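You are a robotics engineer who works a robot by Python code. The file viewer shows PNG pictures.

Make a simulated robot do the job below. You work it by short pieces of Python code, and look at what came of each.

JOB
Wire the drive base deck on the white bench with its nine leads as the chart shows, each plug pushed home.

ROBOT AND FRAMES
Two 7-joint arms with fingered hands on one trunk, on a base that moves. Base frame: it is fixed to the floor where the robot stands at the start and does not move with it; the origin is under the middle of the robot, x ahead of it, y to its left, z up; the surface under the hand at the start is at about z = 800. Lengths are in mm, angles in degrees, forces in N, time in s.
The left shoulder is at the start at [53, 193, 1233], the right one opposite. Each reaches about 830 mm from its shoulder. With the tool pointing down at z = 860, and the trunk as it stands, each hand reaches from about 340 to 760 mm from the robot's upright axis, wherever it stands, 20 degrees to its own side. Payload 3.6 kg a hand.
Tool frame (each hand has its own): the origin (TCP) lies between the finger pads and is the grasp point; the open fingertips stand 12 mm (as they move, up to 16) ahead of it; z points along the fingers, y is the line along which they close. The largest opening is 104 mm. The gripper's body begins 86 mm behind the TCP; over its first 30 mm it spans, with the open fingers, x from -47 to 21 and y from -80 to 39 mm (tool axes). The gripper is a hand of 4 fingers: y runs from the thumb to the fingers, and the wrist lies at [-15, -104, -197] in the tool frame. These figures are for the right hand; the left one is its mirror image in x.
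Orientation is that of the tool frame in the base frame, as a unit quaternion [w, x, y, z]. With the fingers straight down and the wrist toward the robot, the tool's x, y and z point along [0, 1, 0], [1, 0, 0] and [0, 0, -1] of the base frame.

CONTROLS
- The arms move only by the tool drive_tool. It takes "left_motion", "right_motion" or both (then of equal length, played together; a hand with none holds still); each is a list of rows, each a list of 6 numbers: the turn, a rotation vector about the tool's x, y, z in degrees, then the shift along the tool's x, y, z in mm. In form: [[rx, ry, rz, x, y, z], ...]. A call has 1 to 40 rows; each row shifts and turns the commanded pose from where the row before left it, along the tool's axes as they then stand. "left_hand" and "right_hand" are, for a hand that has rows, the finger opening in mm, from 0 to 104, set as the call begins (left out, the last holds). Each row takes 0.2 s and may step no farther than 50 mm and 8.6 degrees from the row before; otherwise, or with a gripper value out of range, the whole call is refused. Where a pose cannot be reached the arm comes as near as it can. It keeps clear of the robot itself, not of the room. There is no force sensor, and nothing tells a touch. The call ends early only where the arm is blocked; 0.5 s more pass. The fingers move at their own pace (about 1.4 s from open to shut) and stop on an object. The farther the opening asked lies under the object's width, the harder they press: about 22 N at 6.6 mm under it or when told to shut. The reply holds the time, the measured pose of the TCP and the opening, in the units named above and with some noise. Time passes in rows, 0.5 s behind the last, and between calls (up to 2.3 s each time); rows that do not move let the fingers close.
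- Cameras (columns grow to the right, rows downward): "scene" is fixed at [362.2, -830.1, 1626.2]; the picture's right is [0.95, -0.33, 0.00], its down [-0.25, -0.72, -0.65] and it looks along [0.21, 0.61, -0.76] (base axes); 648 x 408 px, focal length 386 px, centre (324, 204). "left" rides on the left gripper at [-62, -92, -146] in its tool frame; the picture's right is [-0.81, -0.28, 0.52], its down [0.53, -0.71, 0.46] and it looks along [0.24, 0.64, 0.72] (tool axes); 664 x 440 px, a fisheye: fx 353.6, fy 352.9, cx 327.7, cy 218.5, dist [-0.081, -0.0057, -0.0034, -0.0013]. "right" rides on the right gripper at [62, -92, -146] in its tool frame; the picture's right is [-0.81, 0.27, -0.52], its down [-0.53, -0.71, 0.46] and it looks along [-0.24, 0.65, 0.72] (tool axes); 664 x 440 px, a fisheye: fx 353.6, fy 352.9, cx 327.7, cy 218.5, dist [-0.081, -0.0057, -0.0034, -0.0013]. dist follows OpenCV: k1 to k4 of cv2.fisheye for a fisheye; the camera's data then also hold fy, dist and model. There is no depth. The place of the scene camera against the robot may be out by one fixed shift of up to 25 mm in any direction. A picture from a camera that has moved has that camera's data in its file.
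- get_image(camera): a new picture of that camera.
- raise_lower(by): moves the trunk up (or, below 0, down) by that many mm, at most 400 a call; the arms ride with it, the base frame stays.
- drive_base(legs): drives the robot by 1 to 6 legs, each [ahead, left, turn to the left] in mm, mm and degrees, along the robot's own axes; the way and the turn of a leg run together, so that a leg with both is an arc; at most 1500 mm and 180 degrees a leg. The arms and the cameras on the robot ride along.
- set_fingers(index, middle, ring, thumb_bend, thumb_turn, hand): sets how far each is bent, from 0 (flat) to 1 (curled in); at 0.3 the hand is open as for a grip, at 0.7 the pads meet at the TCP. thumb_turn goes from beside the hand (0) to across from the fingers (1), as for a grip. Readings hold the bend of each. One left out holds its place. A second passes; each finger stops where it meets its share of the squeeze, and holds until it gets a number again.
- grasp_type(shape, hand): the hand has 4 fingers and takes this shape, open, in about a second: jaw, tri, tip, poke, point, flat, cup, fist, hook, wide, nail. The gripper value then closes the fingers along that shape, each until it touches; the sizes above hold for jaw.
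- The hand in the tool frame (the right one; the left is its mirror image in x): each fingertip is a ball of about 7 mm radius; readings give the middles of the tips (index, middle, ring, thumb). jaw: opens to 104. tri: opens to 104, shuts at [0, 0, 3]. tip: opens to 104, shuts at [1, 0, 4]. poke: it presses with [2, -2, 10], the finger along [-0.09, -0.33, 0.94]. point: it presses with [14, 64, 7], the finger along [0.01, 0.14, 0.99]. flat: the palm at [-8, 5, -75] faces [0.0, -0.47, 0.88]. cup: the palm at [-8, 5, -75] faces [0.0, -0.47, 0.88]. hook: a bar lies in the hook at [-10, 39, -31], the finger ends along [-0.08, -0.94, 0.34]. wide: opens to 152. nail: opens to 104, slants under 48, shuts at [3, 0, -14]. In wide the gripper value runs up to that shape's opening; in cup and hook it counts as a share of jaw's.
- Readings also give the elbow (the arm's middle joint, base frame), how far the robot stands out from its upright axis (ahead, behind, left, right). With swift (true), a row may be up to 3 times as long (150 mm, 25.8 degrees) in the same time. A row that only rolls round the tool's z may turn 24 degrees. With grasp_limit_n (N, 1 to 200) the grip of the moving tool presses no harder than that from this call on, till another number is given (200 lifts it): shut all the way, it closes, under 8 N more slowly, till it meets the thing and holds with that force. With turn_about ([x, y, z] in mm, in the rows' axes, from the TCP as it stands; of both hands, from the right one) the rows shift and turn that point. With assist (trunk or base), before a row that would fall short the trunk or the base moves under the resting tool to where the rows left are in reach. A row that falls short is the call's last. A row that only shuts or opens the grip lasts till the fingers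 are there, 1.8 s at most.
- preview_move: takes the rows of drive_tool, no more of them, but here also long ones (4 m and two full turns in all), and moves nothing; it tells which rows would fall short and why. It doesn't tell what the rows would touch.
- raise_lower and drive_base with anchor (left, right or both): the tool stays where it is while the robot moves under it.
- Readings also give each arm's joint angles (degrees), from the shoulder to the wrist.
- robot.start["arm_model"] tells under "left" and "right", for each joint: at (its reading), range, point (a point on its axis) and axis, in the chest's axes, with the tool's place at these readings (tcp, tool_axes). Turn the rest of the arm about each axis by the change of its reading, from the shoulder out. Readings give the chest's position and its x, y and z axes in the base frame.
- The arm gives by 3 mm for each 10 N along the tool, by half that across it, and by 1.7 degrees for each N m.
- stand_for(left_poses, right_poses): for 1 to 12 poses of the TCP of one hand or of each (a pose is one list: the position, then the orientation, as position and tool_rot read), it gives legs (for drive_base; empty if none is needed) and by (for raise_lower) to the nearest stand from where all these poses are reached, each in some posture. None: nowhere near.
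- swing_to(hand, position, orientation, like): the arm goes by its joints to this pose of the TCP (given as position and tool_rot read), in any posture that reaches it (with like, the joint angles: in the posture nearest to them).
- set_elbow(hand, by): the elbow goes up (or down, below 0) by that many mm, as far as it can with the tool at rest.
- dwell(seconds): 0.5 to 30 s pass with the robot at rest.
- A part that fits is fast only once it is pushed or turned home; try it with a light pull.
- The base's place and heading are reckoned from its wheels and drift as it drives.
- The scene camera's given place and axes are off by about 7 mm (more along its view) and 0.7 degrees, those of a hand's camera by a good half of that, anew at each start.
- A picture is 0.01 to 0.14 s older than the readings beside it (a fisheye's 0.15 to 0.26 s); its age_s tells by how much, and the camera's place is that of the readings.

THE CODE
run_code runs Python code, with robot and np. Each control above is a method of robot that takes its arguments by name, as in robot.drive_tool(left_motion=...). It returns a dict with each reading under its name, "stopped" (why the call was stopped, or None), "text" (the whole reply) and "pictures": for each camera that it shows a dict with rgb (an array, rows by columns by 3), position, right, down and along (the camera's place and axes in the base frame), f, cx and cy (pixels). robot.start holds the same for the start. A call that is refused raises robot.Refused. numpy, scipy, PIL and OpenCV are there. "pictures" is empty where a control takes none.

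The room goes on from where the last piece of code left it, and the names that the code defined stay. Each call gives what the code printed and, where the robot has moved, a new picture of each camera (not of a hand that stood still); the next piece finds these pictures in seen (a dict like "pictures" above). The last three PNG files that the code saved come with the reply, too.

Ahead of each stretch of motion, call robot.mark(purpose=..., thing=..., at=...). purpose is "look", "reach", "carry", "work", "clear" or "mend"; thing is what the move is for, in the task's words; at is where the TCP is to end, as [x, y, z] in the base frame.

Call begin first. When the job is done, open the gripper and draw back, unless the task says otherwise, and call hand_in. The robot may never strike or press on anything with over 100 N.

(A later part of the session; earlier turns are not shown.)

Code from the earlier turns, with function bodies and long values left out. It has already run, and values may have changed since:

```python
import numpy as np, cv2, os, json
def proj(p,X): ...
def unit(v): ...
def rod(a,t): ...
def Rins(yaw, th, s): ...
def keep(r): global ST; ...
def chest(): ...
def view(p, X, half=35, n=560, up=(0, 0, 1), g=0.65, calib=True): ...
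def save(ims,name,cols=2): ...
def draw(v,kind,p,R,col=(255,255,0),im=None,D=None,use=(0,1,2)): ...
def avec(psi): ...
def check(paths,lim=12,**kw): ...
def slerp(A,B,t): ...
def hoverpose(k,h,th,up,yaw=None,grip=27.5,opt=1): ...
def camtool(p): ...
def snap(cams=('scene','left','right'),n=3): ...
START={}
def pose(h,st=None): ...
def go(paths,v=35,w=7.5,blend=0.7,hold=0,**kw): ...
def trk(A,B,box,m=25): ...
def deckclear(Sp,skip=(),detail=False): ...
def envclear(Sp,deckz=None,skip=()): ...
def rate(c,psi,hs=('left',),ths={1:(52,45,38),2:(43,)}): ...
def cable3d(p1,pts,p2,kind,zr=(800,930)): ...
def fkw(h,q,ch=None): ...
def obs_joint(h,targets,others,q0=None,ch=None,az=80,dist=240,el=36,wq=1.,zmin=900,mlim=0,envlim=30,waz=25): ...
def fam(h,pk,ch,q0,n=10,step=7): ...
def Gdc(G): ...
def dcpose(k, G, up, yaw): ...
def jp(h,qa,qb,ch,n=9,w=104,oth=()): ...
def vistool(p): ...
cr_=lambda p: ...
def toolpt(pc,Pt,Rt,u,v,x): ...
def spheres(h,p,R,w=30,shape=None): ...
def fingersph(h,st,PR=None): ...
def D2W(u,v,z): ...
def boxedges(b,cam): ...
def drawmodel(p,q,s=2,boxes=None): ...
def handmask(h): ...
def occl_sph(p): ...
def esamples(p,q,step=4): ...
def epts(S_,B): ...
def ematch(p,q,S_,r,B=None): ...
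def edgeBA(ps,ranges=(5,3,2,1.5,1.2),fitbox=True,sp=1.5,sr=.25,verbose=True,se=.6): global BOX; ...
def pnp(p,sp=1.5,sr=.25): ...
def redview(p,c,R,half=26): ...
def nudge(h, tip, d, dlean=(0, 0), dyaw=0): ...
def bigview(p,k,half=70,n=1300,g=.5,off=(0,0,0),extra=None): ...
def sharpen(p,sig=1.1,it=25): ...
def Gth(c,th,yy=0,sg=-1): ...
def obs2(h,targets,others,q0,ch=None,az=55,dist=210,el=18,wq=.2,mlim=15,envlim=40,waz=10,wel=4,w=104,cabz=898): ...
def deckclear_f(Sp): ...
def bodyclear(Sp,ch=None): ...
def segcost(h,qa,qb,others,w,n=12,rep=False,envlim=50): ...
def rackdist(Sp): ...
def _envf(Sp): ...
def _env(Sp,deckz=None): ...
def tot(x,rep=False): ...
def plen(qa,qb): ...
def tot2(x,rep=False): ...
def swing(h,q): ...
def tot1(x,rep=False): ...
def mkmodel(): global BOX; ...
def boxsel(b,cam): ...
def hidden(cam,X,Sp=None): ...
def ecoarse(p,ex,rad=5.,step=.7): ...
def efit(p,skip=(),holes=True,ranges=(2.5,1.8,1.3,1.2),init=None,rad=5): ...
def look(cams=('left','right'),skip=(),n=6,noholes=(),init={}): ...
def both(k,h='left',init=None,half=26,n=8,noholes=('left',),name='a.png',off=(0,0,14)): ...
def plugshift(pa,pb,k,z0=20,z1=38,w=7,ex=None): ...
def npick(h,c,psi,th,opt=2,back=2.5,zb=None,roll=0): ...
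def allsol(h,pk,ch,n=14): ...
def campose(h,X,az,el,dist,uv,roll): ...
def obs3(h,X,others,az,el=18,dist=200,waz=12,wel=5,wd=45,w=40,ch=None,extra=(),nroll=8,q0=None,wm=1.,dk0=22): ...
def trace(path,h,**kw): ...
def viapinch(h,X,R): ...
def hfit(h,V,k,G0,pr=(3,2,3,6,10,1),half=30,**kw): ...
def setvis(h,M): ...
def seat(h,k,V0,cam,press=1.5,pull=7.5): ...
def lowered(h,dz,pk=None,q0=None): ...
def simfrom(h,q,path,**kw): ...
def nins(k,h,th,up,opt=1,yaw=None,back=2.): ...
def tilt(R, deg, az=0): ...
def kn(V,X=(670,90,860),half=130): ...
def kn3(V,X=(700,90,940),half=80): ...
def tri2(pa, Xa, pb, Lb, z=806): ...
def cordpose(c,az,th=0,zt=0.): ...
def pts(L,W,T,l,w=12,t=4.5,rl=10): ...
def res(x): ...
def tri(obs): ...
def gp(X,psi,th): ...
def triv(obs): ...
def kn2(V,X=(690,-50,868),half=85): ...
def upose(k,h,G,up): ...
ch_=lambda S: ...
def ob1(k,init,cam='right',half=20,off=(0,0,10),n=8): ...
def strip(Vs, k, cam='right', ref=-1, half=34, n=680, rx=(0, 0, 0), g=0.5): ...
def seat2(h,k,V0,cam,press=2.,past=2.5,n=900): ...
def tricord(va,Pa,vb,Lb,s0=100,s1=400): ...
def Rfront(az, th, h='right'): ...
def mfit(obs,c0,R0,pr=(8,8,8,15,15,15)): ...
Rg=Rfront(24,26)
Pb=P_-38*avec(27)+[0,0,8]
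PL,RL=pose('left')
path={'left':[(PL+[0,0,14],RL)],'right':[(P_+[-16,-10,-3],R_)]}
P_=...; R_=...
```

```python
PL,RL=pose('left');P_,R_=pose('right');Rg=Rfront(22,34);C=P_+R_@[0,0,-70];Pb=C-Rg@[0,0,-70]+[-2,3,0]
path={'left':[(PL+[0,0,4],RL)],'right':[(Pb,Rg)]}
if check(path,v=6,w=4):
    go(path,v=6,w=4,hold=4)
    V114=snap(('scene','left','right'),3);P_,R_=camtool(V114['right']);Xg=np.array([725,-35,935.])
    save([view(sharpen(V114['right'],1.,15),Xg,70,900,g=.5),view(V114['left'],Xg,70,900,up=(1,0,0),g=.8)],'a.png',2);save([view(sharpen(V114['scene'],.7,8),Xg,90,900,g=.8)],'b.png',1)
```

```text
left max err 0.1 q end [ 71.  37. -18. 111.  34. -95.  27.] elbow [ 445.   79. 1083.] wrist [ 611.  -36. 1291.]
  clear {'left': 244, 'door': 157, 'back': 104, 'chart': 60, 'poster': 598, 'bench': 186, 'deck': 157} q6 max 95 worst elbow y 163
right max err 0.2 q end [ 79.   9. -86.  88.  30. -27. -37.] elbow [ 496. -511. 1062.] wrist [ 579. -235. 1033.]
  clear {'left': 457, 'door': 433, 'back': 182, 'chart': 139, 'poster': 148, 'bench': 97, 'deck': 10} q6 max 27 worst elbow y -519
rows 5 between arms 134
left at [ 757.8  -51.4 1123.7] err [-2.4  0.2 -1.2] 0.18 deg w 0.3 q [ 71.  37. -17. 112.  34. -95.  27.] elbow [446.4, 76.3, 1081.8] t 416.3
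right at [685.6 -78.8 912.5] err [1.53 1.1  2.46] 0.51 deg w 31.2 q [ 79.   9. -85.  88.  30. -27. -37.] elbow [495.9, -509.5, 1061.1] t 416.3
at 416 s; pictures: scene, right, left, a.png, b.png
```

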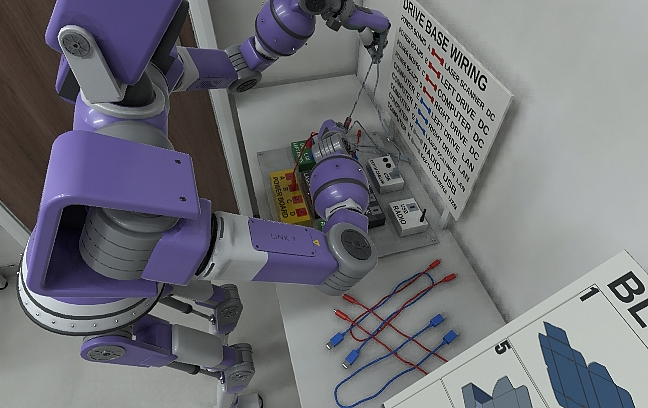

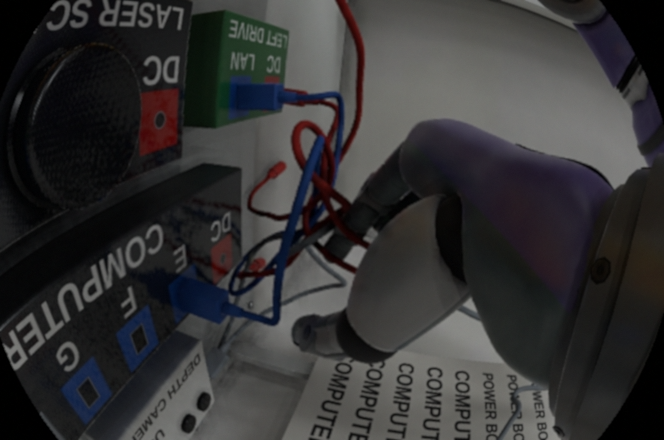

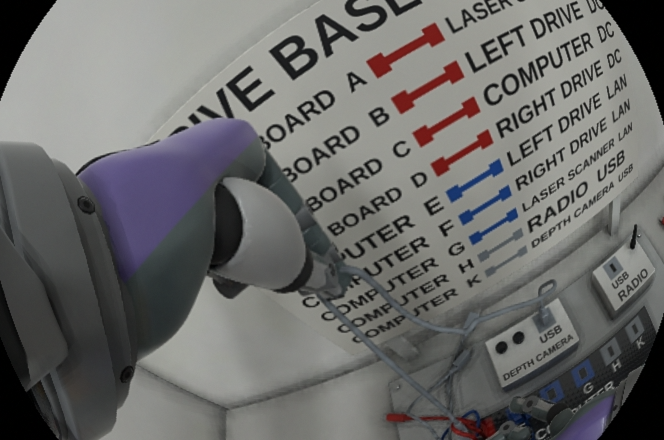

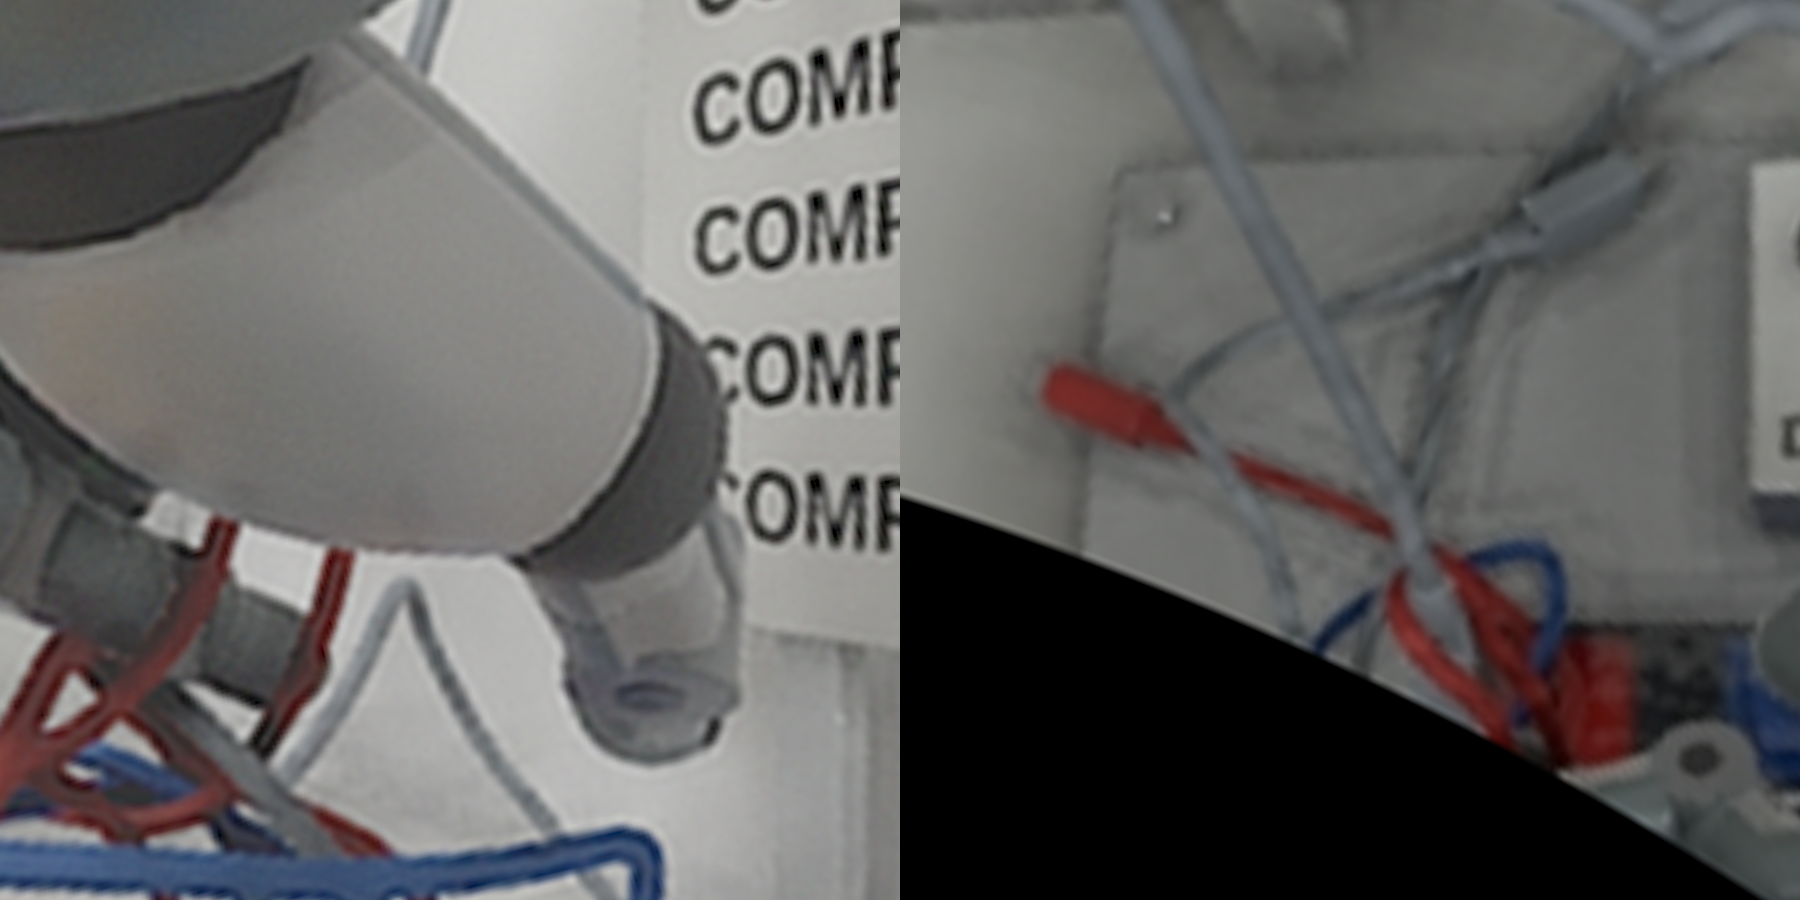

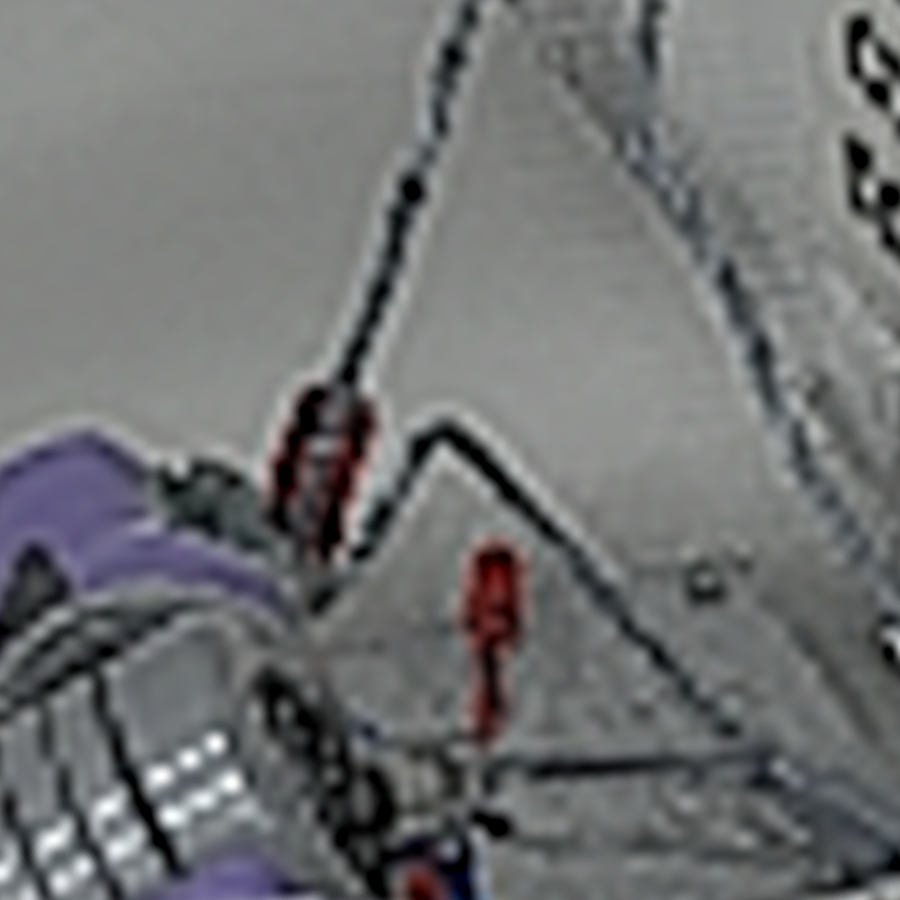

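```python
P_,R_=pose('right');Rg=Rfront(22,27);Pb=np.array([694,-44,920.])
path={'right':[(Pb,Rg)]}
if check(path,v=8,w=4):
    go(path,v=8,w=4,hold=4)
    V115=snap(('scene','left','right'),3);P_,R_=camtool(V115['right']);Xg=np.array([735,-30,940.])
    save([view(sharpen(V115['right'],1.,15),Xg,70,900,g=.5),view(V115['left'],Xg,70,900,up=(1,0,0),g=.8)],'a.png',2);save([view(sharpen(V115['scene'],.7,8),Xg,90,900,g=.8)],'b.png',1)
```

```text
right max err 0.2 q end [ 75.   3. -83.  82.  20. -25. -37.] elbow [ 485. -478. 1045.] wrist [ 577. -204. 1023.]
  clear {'left': 422, 'door': 406, 'back': 181, 'chart': 137, 'poster': 157, 'bench': 98, 'deck': 10} q6 max 27 worst elbow y -512
rows 7 between arms 119
right at [693.9 -44.5 920.6] err [-0.1 -0.5  0.6] 0.29 deg w 31.5 q [ 75.   3. -82.  82.  20. -24. -37.] elbow [483.7, -480.1, 1042.5] t 418.6
at 419 s; pictures: scene, right, a.png, b.png
```

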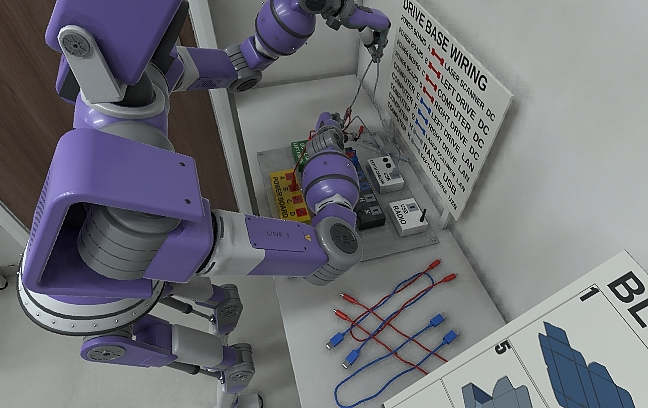

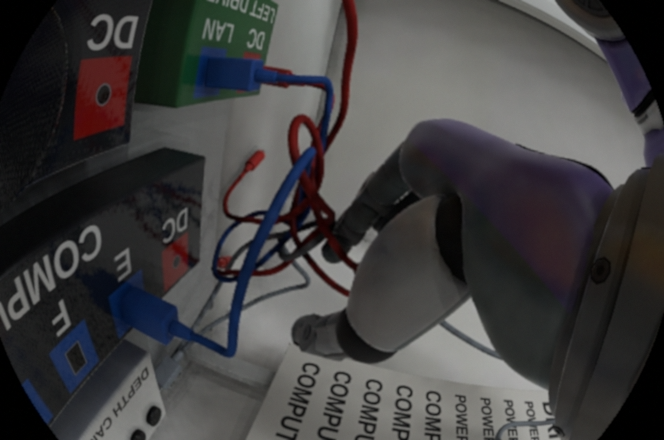

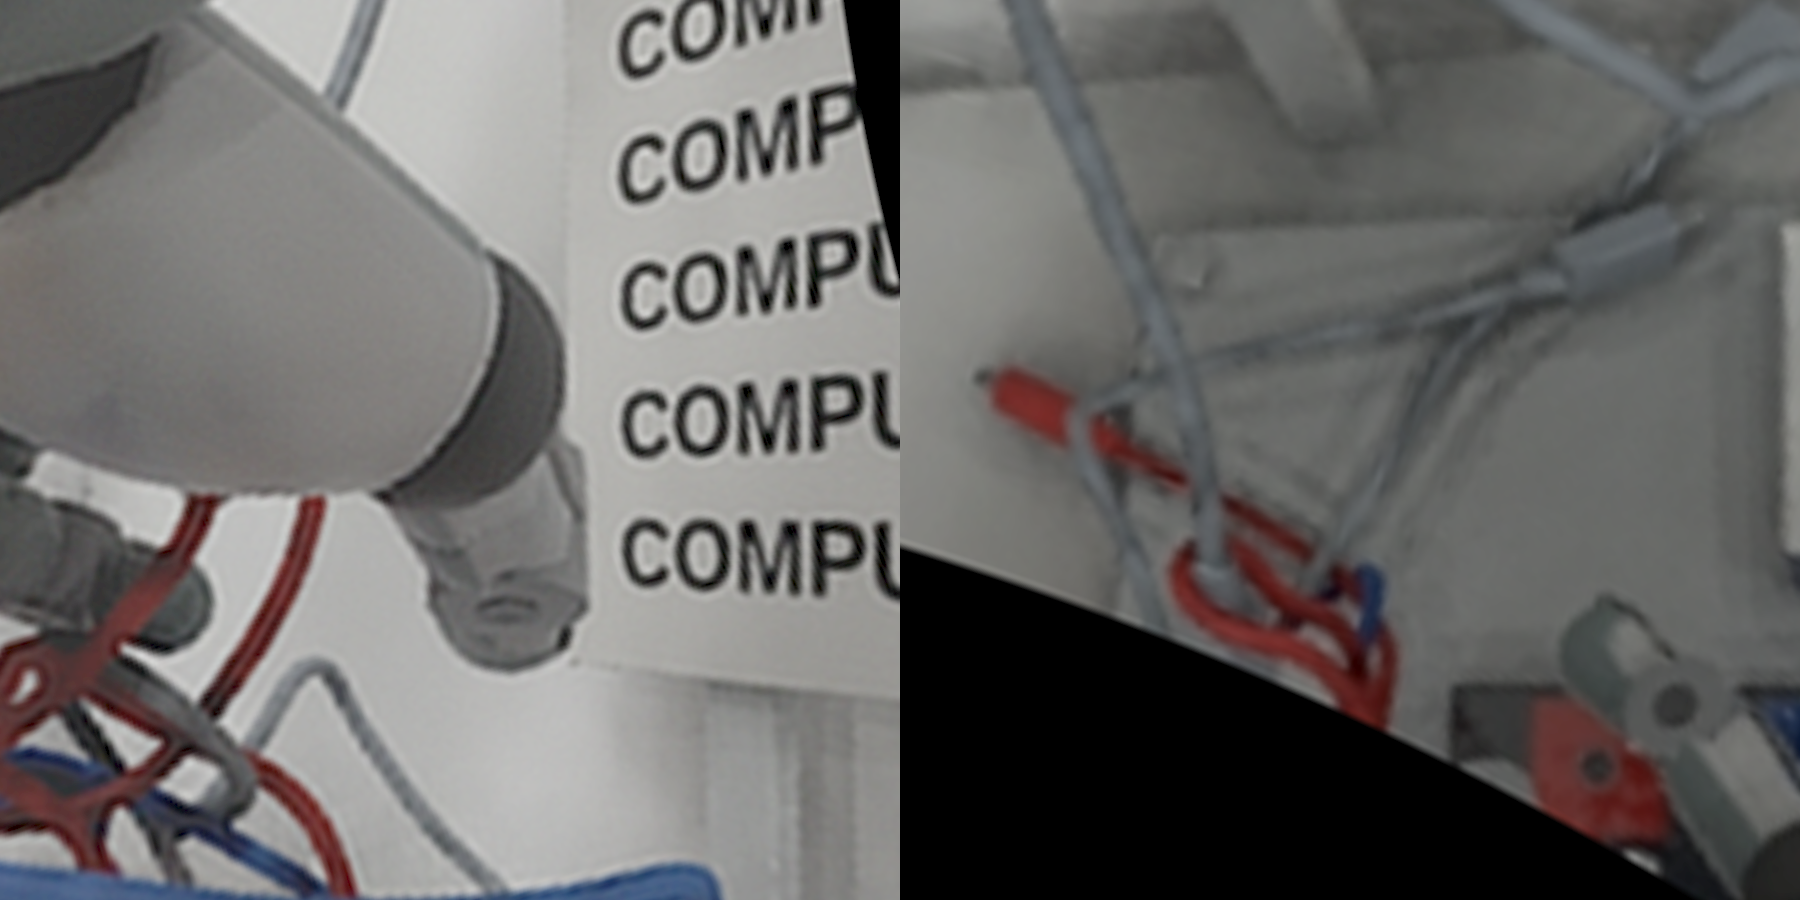

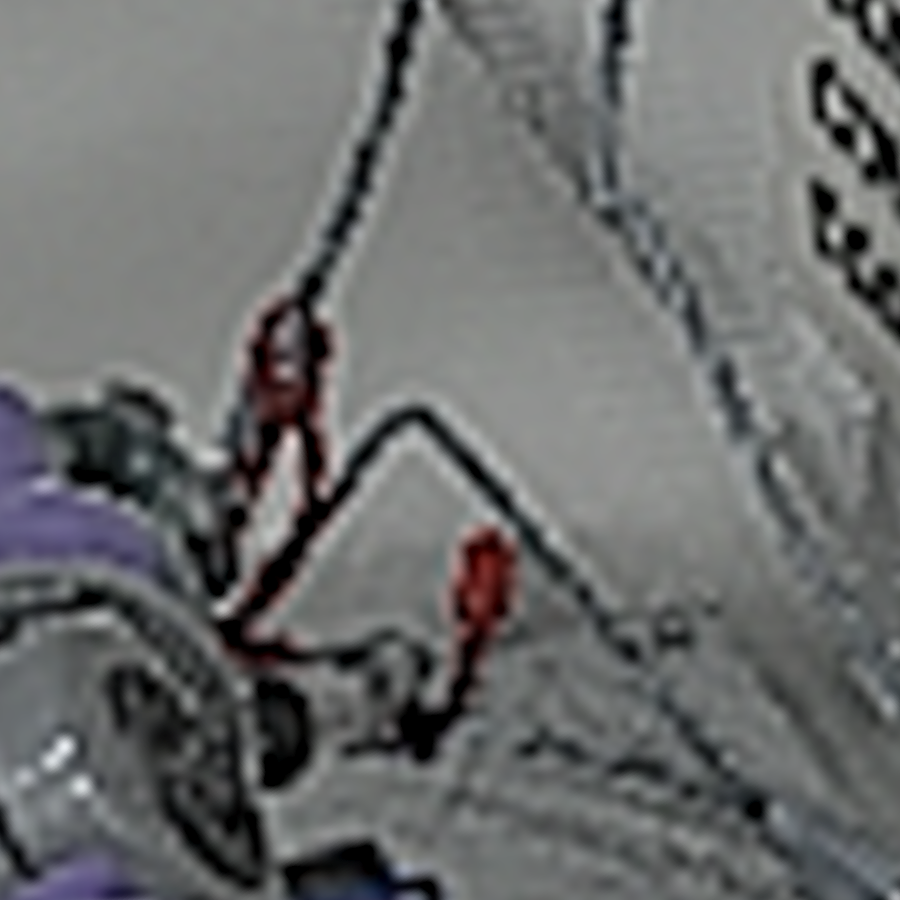

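```python
vs_=view(V115['scene'],Xg,90,900);vl=view(V115['left'],Xg,70,900,up=(1,0,0));print(triv([(vs_,295,312),(vl,305,548)]))
PL,RL=pose('left');P_,R_=pose('right')
path={'left':[(PL+[14,-10,-34],RL)],'right':[(P_+[-8,0,10],R_)]}
if check(path,v=8,w=4):
    robot.mark(purpose='carry',thing='grey lead, offered to the right hand',at=(PL+[14,-10,-34]).round().tolist())
    go(path,v=8,w=4,hold=4)
    V116=snap(('scene','left','right'),4);P_,R_=camtool(V116['right']);Xg=np.array([735,-30,920.])
    save([view(sharpen(V116['right'],1.,15),Xg,55,900,g=.5),view(V116['left'],Xg,55,900,up=(1,0,0),g=.8)],'a.png',2);save([view(sharpen(V116['scene'],.7,8),Xg,70,900,g=.8)],'b.png',1)
```

```text
(array([708.8, -18. , 974.6]), [[7.0, -2.0], [-2.0, 11.0]])
left max err 0.1 q end [ 68.  36. -20. 109.  31. -90.  27.] elbow [ 440.   71. 1068.] wrist [ 625.  -46. 1257.]
  clear {'left': 245, 'door': 157, 'back': 89, 'chart': 46, 'poster': 588, 'bench': 172, 'deck': 151} q6 max 95 worst elbow y 162
right max err 0.1 q end [ 75.   4. -82.  85.  19. -27. -37.] elbow [ 485. -481. 1045.] wrist [ 569. -204. 1033.]
  clear {'left': 422, 'door': 402, 'back': 181, 'chart': 137, 'poster': 182, 'bench': 108, 'deck': 30} q6 max 27 worst elbow y -484
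rows 7 between arms 104
left at [ 773.6  -61.2 1091. ] err [-0.6  0.4  0.1] 0.00 deg w 0.3 q [ 68.  36. -20. 109.  31. -90.  28.] elbow [438.3, 75.9, 1069.3] t 420.9
right at [685.9 -44.  929.1] err [-0.1  0.  -0.9] 0.29 deg w 31.3 q [ 75.   4. -82.  85.  19. -27. -37.] elbow [484.6, -480.0, 1040.5] t 420.9
at 421 s; pictures: scene, right, left, a.png, b.png
```

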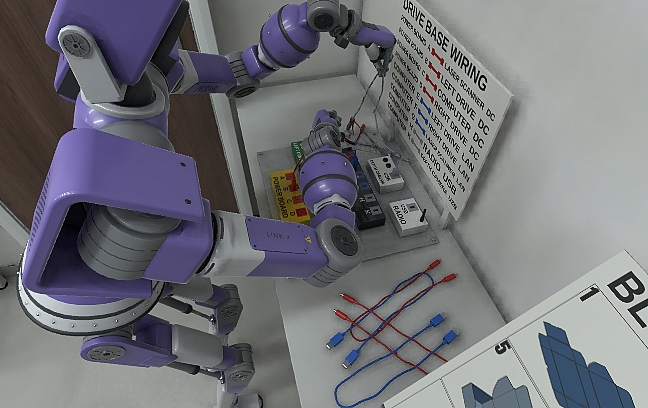

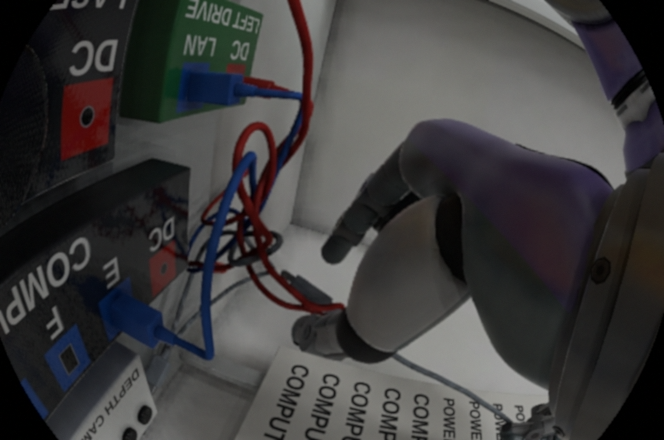

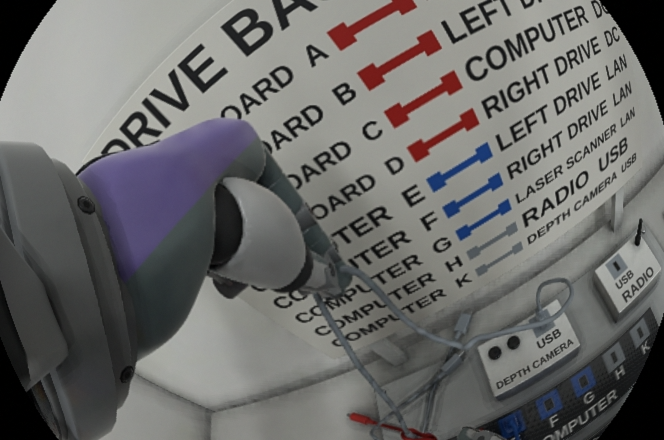

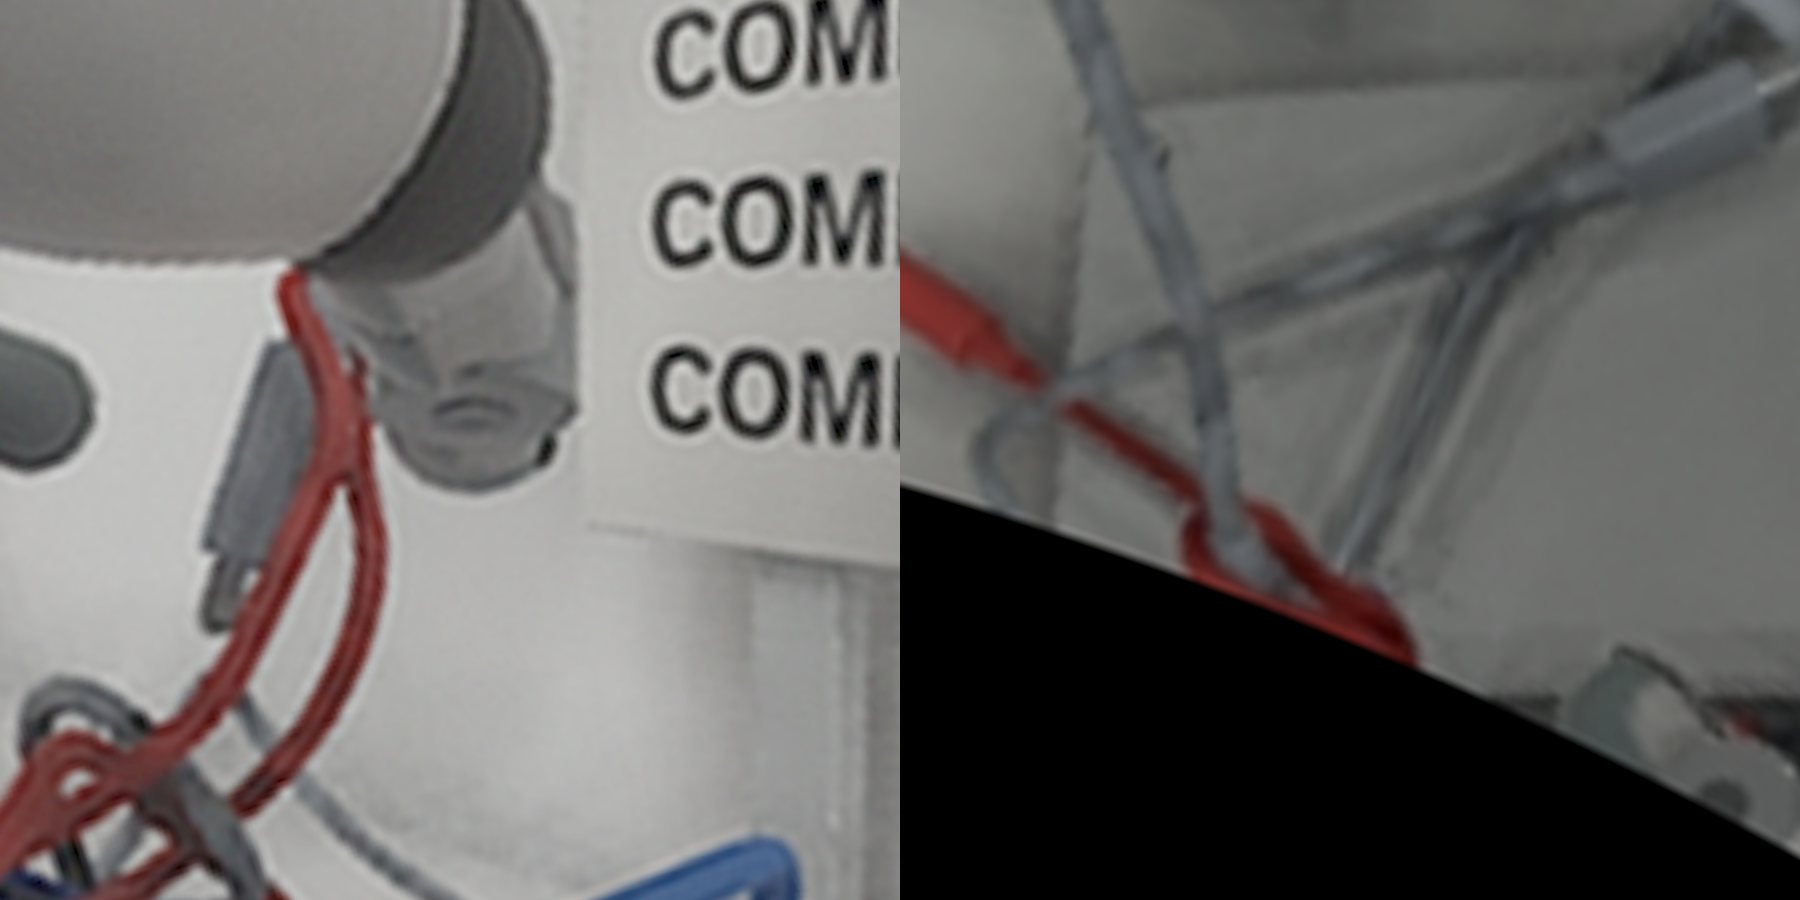

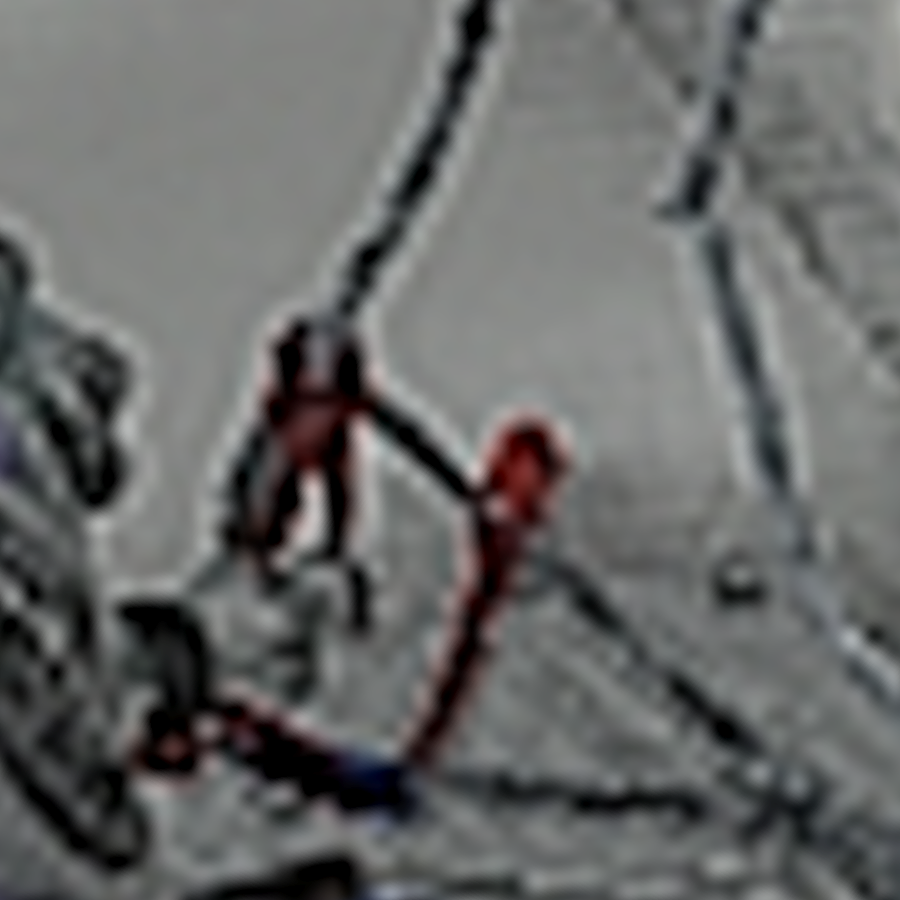

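```python
V116=snap(('scene','left','right'),8);Xg=np.array([735,-30,920.])
vr=view(sharpen(V116['right'],1.,15),Xg,55,900,g=.5);vs_=view(sharpen(V116['scene'],.7,8),Xg,70,900,g=.8);vl=view(V116['left'],Xg,55,900,up=(1,0,0),g=.8)
print(triv([(vr,325,300),(vs_,322,345),(vl,345,555)]),triv([(vr,215,625),(vs_,235,535)]))
a=unit(np.array([-.2,.22,-.95]));y=avec(35);y=unit(y-a*(a@y));R0_=np.c_[a,y,np.cross(a,y)]
obs=[(vr,(12.5,-7.75,-4),(203,548),5),(vr,(21,-6,0),(215,630),5),(vr,(-12.5,7.75,-4),(268,343),8),(vs_,(-19,0,0),(322,345),14),(vl,(-19,0,0),(345,555),25),(vs_,(21,0,0),(232,535),25)]
pc6,Rp6=mfit(obs,np.array([718,-20,925.]),R0_);print(pc6,Rp6.round(2))
save([cv2.resize(draw(v,'USB',pc6,Rp6),(640,640),interpolation=cv2.INTER_AREA) for v in (vr,vs_,vl)],'a.png',3)
ch=chest()
for yy in (15,35):
    for t in (35,48):
        R=Rins(yy,t,-1);print('left opt1',yy,t,allsol('left',(pc6-R@[0,0,3.],R),ch,6))
for k in 'K','H','RAD':
    print(k,'left opt1',allsol('left',hoverpose(k,'left',48,-8),ch,6));print(k,'left opt2',allsol('left',hoverpose(k,'left',43,-8,opt=2),ch,6))
```

```text
(array([718.1, -23.3, 939.4]), [[-18.0, -9.0], [9.0, 10.0], [-1.0, -6.0]]) (array([706.8, -15.8, 901.2]), [[-19.0, -8.0], [14.0, 7.0]])
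res [-0.6  0.1  0.3 -0.3 -0.3 -0.1  0.8  0.7 -0.1 -0.4  1.4  0.6]
[713.93 -20.65 920.73] [[-0.24  0.69  0.68]
 [ 0.12  0.72 -0.68]
 [-0.96 -0.09 -0.26]]
left opt1 15 35 m29 [56, 73, -60, 95, 135, -11, 0] e[313, 189, 1141] c57 | m37 [97, 74, -110, 95, 36, 10, 108] e[342, 190, 1190] c76
left opt1 15 48 m43 [29, 46, -2, 101, 64, -52, 35] e[291, 120, 1016] c68 | m22 [114, 73, -125, 101, -132, 5, -87] e[352, 189, 1217] c74
left opt1 35 35 m35 [18, 51, -8, 109, 36, -31, 82] e[250, 138, 1029] c56 | m4 [26, 64, -25, 109, -160, 24, -69] e[271, 175, 1086] c56
left opt1 35 48 m31 [24, 47, -6, 113, 33, -51, 75] e[272, 123, 1014] c66
K left opt1 m43 [48, 36, -45, 101, 45, -40, 53] e[369, 62, 999] c51 | m17 [75, 45, -84, 101, -147, 24, -91] e[428, 100, 1088] c73
K left opt2 m12 [55, -7, -57, 77, -34, -103, 26] e[415, -162, 981] c59
H left opt1 m44 [48, 42, -45, 100, 54, -37, 48] e[361, 91, 1018] c62 | m20 [82, 51, -93, 100, -144, 17, -90] e[423, 122, 1117] c78
H left opt2 m12 [53, 0, -55, 84, -33, -103, 23] e[410, -125, 971] c58 | m8 [59, 4, -63, 84, 156, 106, -151] e[432, -109, 987] c57
RAD left opt1 m52 [70, 29, -65, 76, 62, -30, 48] e[456, 26, 1049] c55 | m8 [105, 26, -125, 76, 156, 5, -3] e[521, 14, 1177] c94
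RAD left opt2 m9 [85, -14, -90, 39, 12, -87, 47] e[497, -208, 1096] c119 | m3 [70, -20, -46, 39, 145, 84, -150] e[458, -230, 1052] c100
at 421 s; pictures: a.png
```

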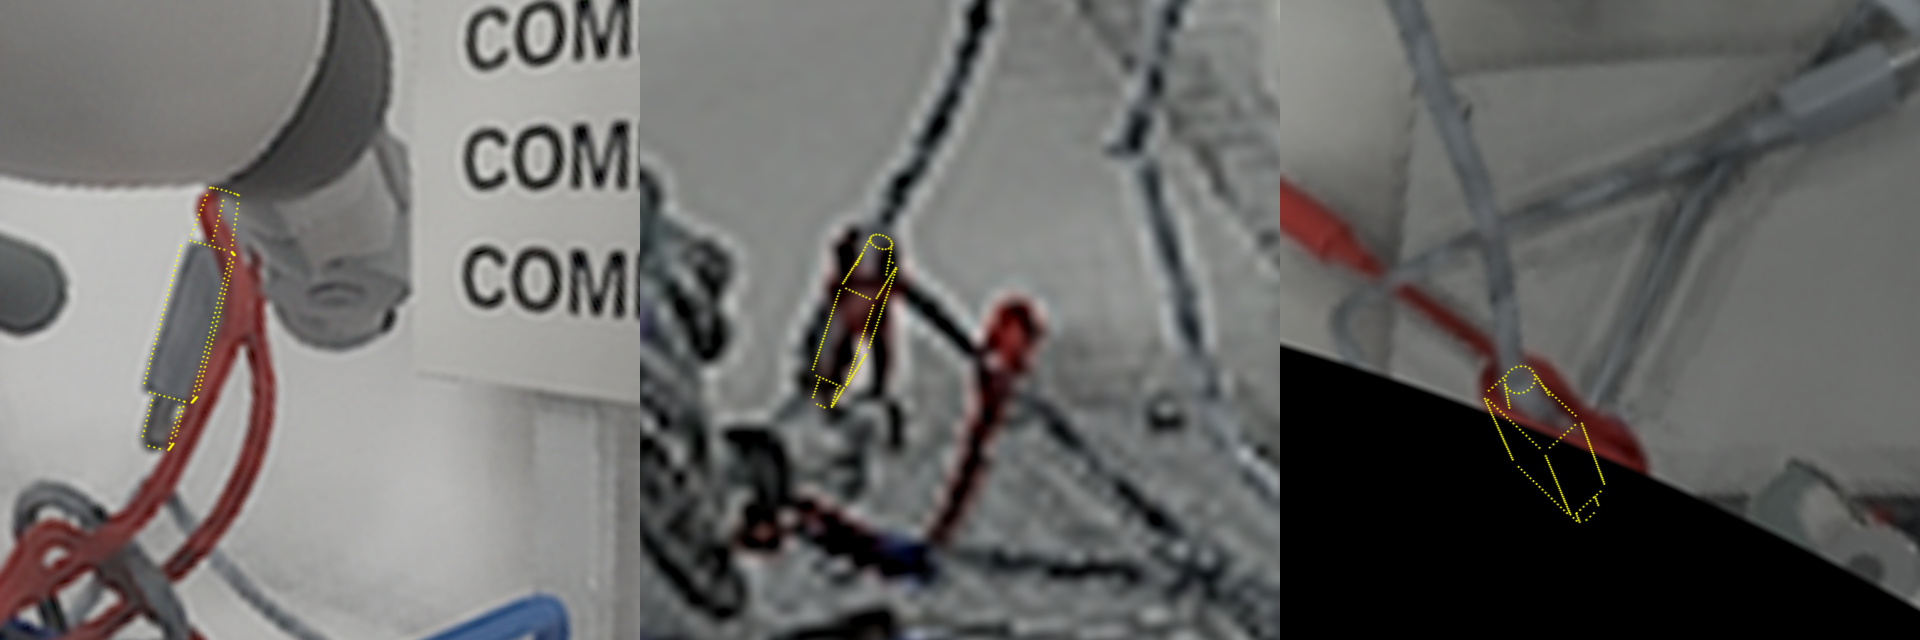

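```python
Xc=np.array([745,-40,1015.])
vr=view(sharpen(V116['right'],1.,15),Xc,70,640,g=.6);vs_=view(sharpen(V116['scene'],.7,8),Xc,70,640,g=.8);vl=view(V116['left'],Xc,70,640,up=(1,0,0),g=.8)
save([vr,vs_,vl],'a.png',3);print(ST['t'])
```

```text
420.9
at 421 s; pictures: a.png
```

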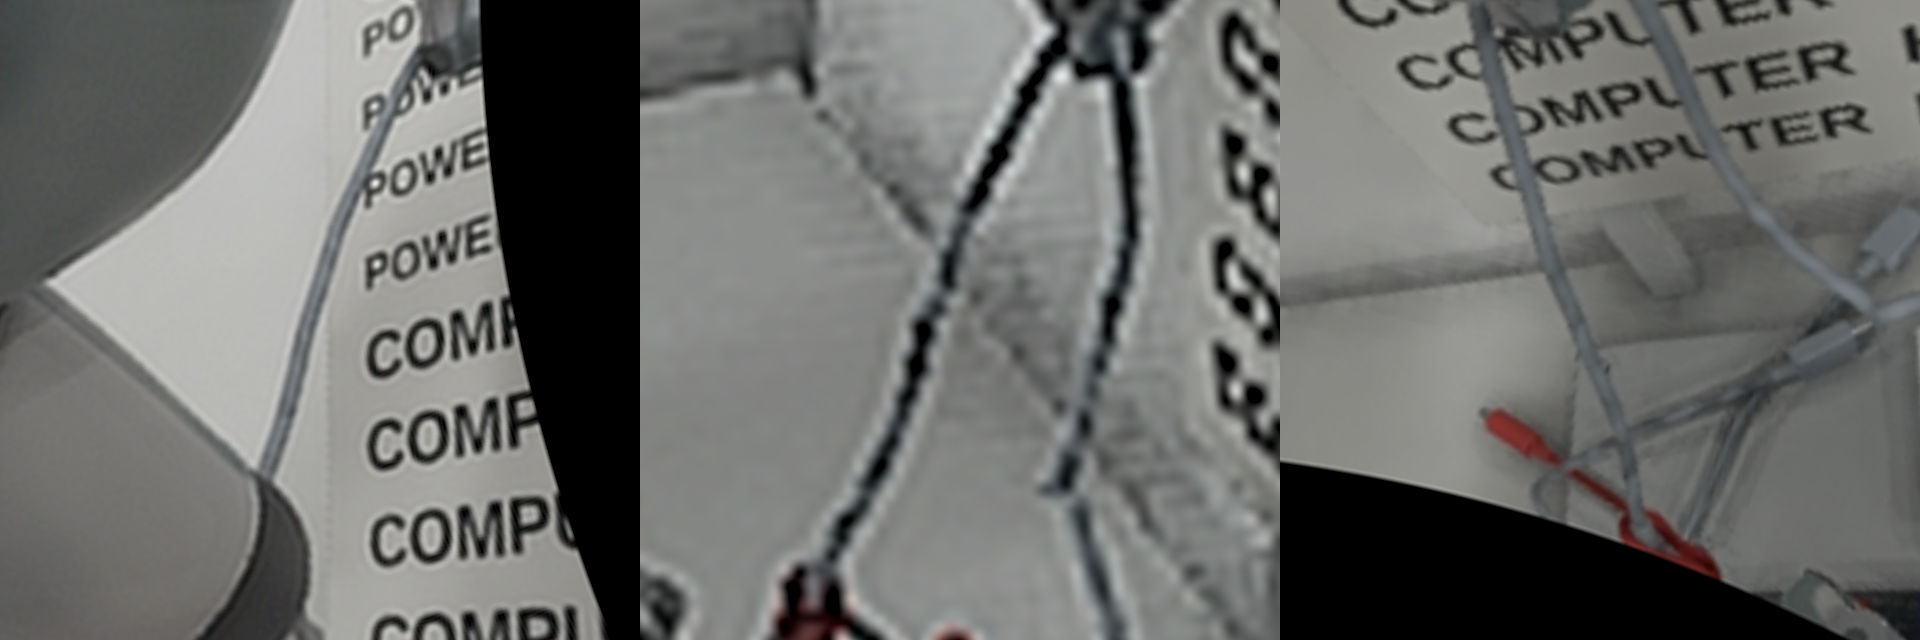

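```python
Pr=[(268,470),(290,400),(307,320),(333,232),(372,140)]
Ls=[(185,560),(228,490),(262,415),(285,335),(315,245),(360,145),(415,55)];Ll=[(200,10),(225,120),(255,230),(300,340),(340,440),(358,520)]
print(tricord(vr,Pr,vs_,Ls));print(tricord(vr,Pr,vl,Ll))
```

```text
[[ 723.2  -45.8  978.1   16.3]
 [ 716.3  -57.6  988.5   10.5]
 [ 705.3  -71.3  998.     0.1]
 [ 724.5  -61.1 1023.2    0.1]
 [ 684.7 -101.6 1013.     0.3]]
[[ 743.   -27.1  983.1    0.3]
 [ 747.5  -29.2  999.2    0.2]
 [ 749.1  -32.7 1017.5    0.4]
 [ 754.8  -35.8 1040.1    0.6]
 [ 763.3  -41.3 1065.8    0.6]]
at 421 s; pictures: none, as the robot has not moved
```

```python
START['right']=camtool(V116['right']);P_,R_=pose('right')
Xc=np.array([749,-32.7,1017.]);Rg=rod(avec(28),np.radians(8))@Rfront(28,20);print(Rg.round(2),Rg[:,1]@[.2,-.15,.97]);Pg=Xc-Rg@[0,0,1.]
path={'right':[(P_+[2,-8,55],slerp(R_,Rg,.6)),(Pg-Rg@[0,0,30.]-[0,0,8],Rg),(Pg,Rg)]}
if check(path,v=18):
    robot.mark(purpose='reach',thing='grey cord, to take it over from the left hand',at=Pg.round().tolist())
    go(path,v=18,hold=1,right_hand=26)
    V117=snap(('scene','left','right'),3);P_,R_=camtool(V117['right'])
    vr=view(sharpen(V117['right'],1.,15),Xc,35,640,g=.6);vs_=view(sharpen(V117['scene'],.7,8),Xc,35,640,g=.8);vl=view(V117['left'],Xc,35,640,up=(1,0,0),g=.8)
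    ims=[]
    for v in (vr,vs_,vl):
        im=v['rgb'].copy();u=proj(v,P_+R_@[0,0,3.]);cv2.circle(im,(int(u[0]),int(u[1])),5,(0,255,255),-1);ims.append(im)
    save(ims,'a.png',3)
```

```text
[[-0.36 -0.46  0.81]
 [-0.05  0.87  0.48]
 [-0.93  0.14 -0.34]] -0.08913585276761495
right max err 0.3 q end [ 92.   4. -89.  75.  37.  -6. -37.] elbow [ 527. -482. 1122.] wrist [ 643. -219. 1084.]
  clear {'left': 409, 'door': 403, 'back': 125, 'chart': 82, 'poster': 156, 'bench': 118, 'deck': 40} q6 max 27 worst elbow y -510
rows 10 between arms 33
right at [ 749.1  -31.8 1016.9] err [ 0.91  1.38 -0.44] 0.41 deg w 29.1 q [ 93.   4. -90.  74.  38.  -5. -36.] elbow [528.2, -476.3, 1125.8] t 423.2
at 423 s; pictures: scene, right, a.png
```

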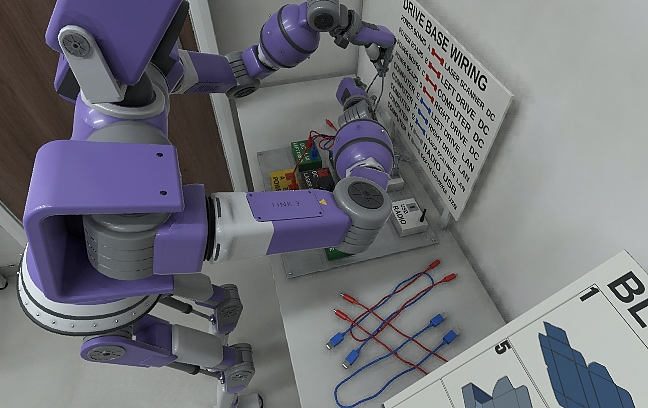

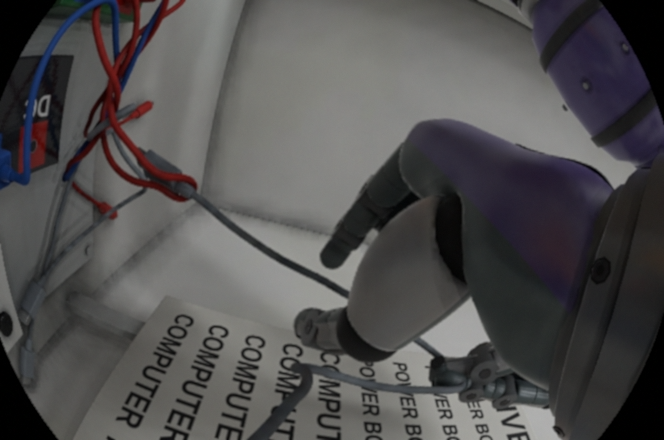

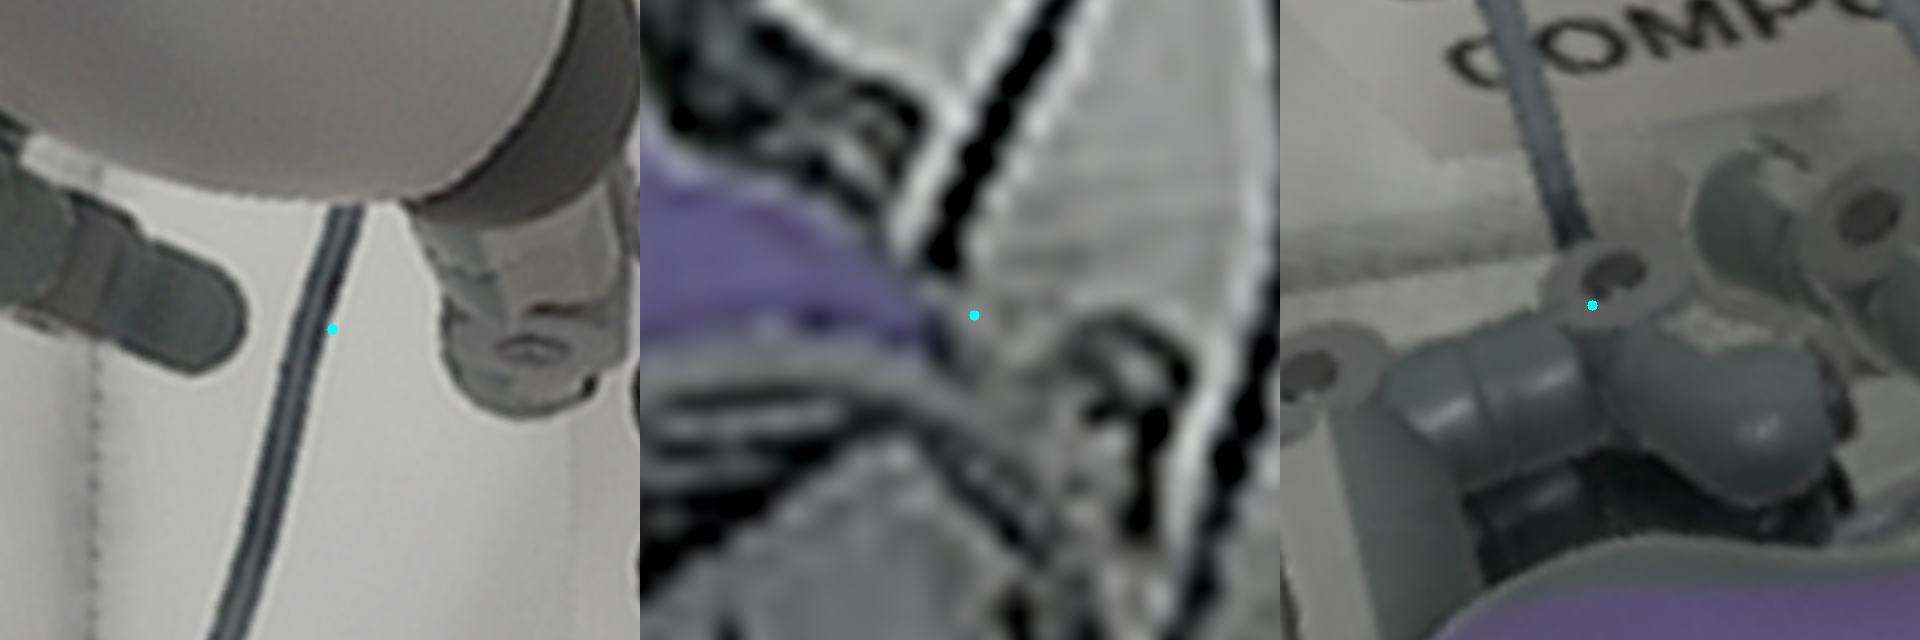

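```python
r=keep(robot.drive_tool(right_motion=[[0]*6]*2,right_hand=0));print(ST['right_gripper_width'],ST['right_fingertips'],ST['t'])
V118=snap(('scene','left','right'),2)
vr=view(sharpen(V118['right'],1.,15),Xc,35,640,g=.6);vs_=view(sharpen(V118['scene'],.7,8),Xc,35,640,g=.8);vl=view(V118['left'],Xc,35,640,up=(1,0,0),g=.8);save([vr,vs_,vl],'a.png',3)
```

```text
0.0 [[1.5, 5.5, 4.2], [-8.3, -3.7, -46.4], [-24.5, -7.3, -56.2], [0.0, -3.5, 4.2]] 425.5
at 426 s; pictures: scene, right, a.png
```

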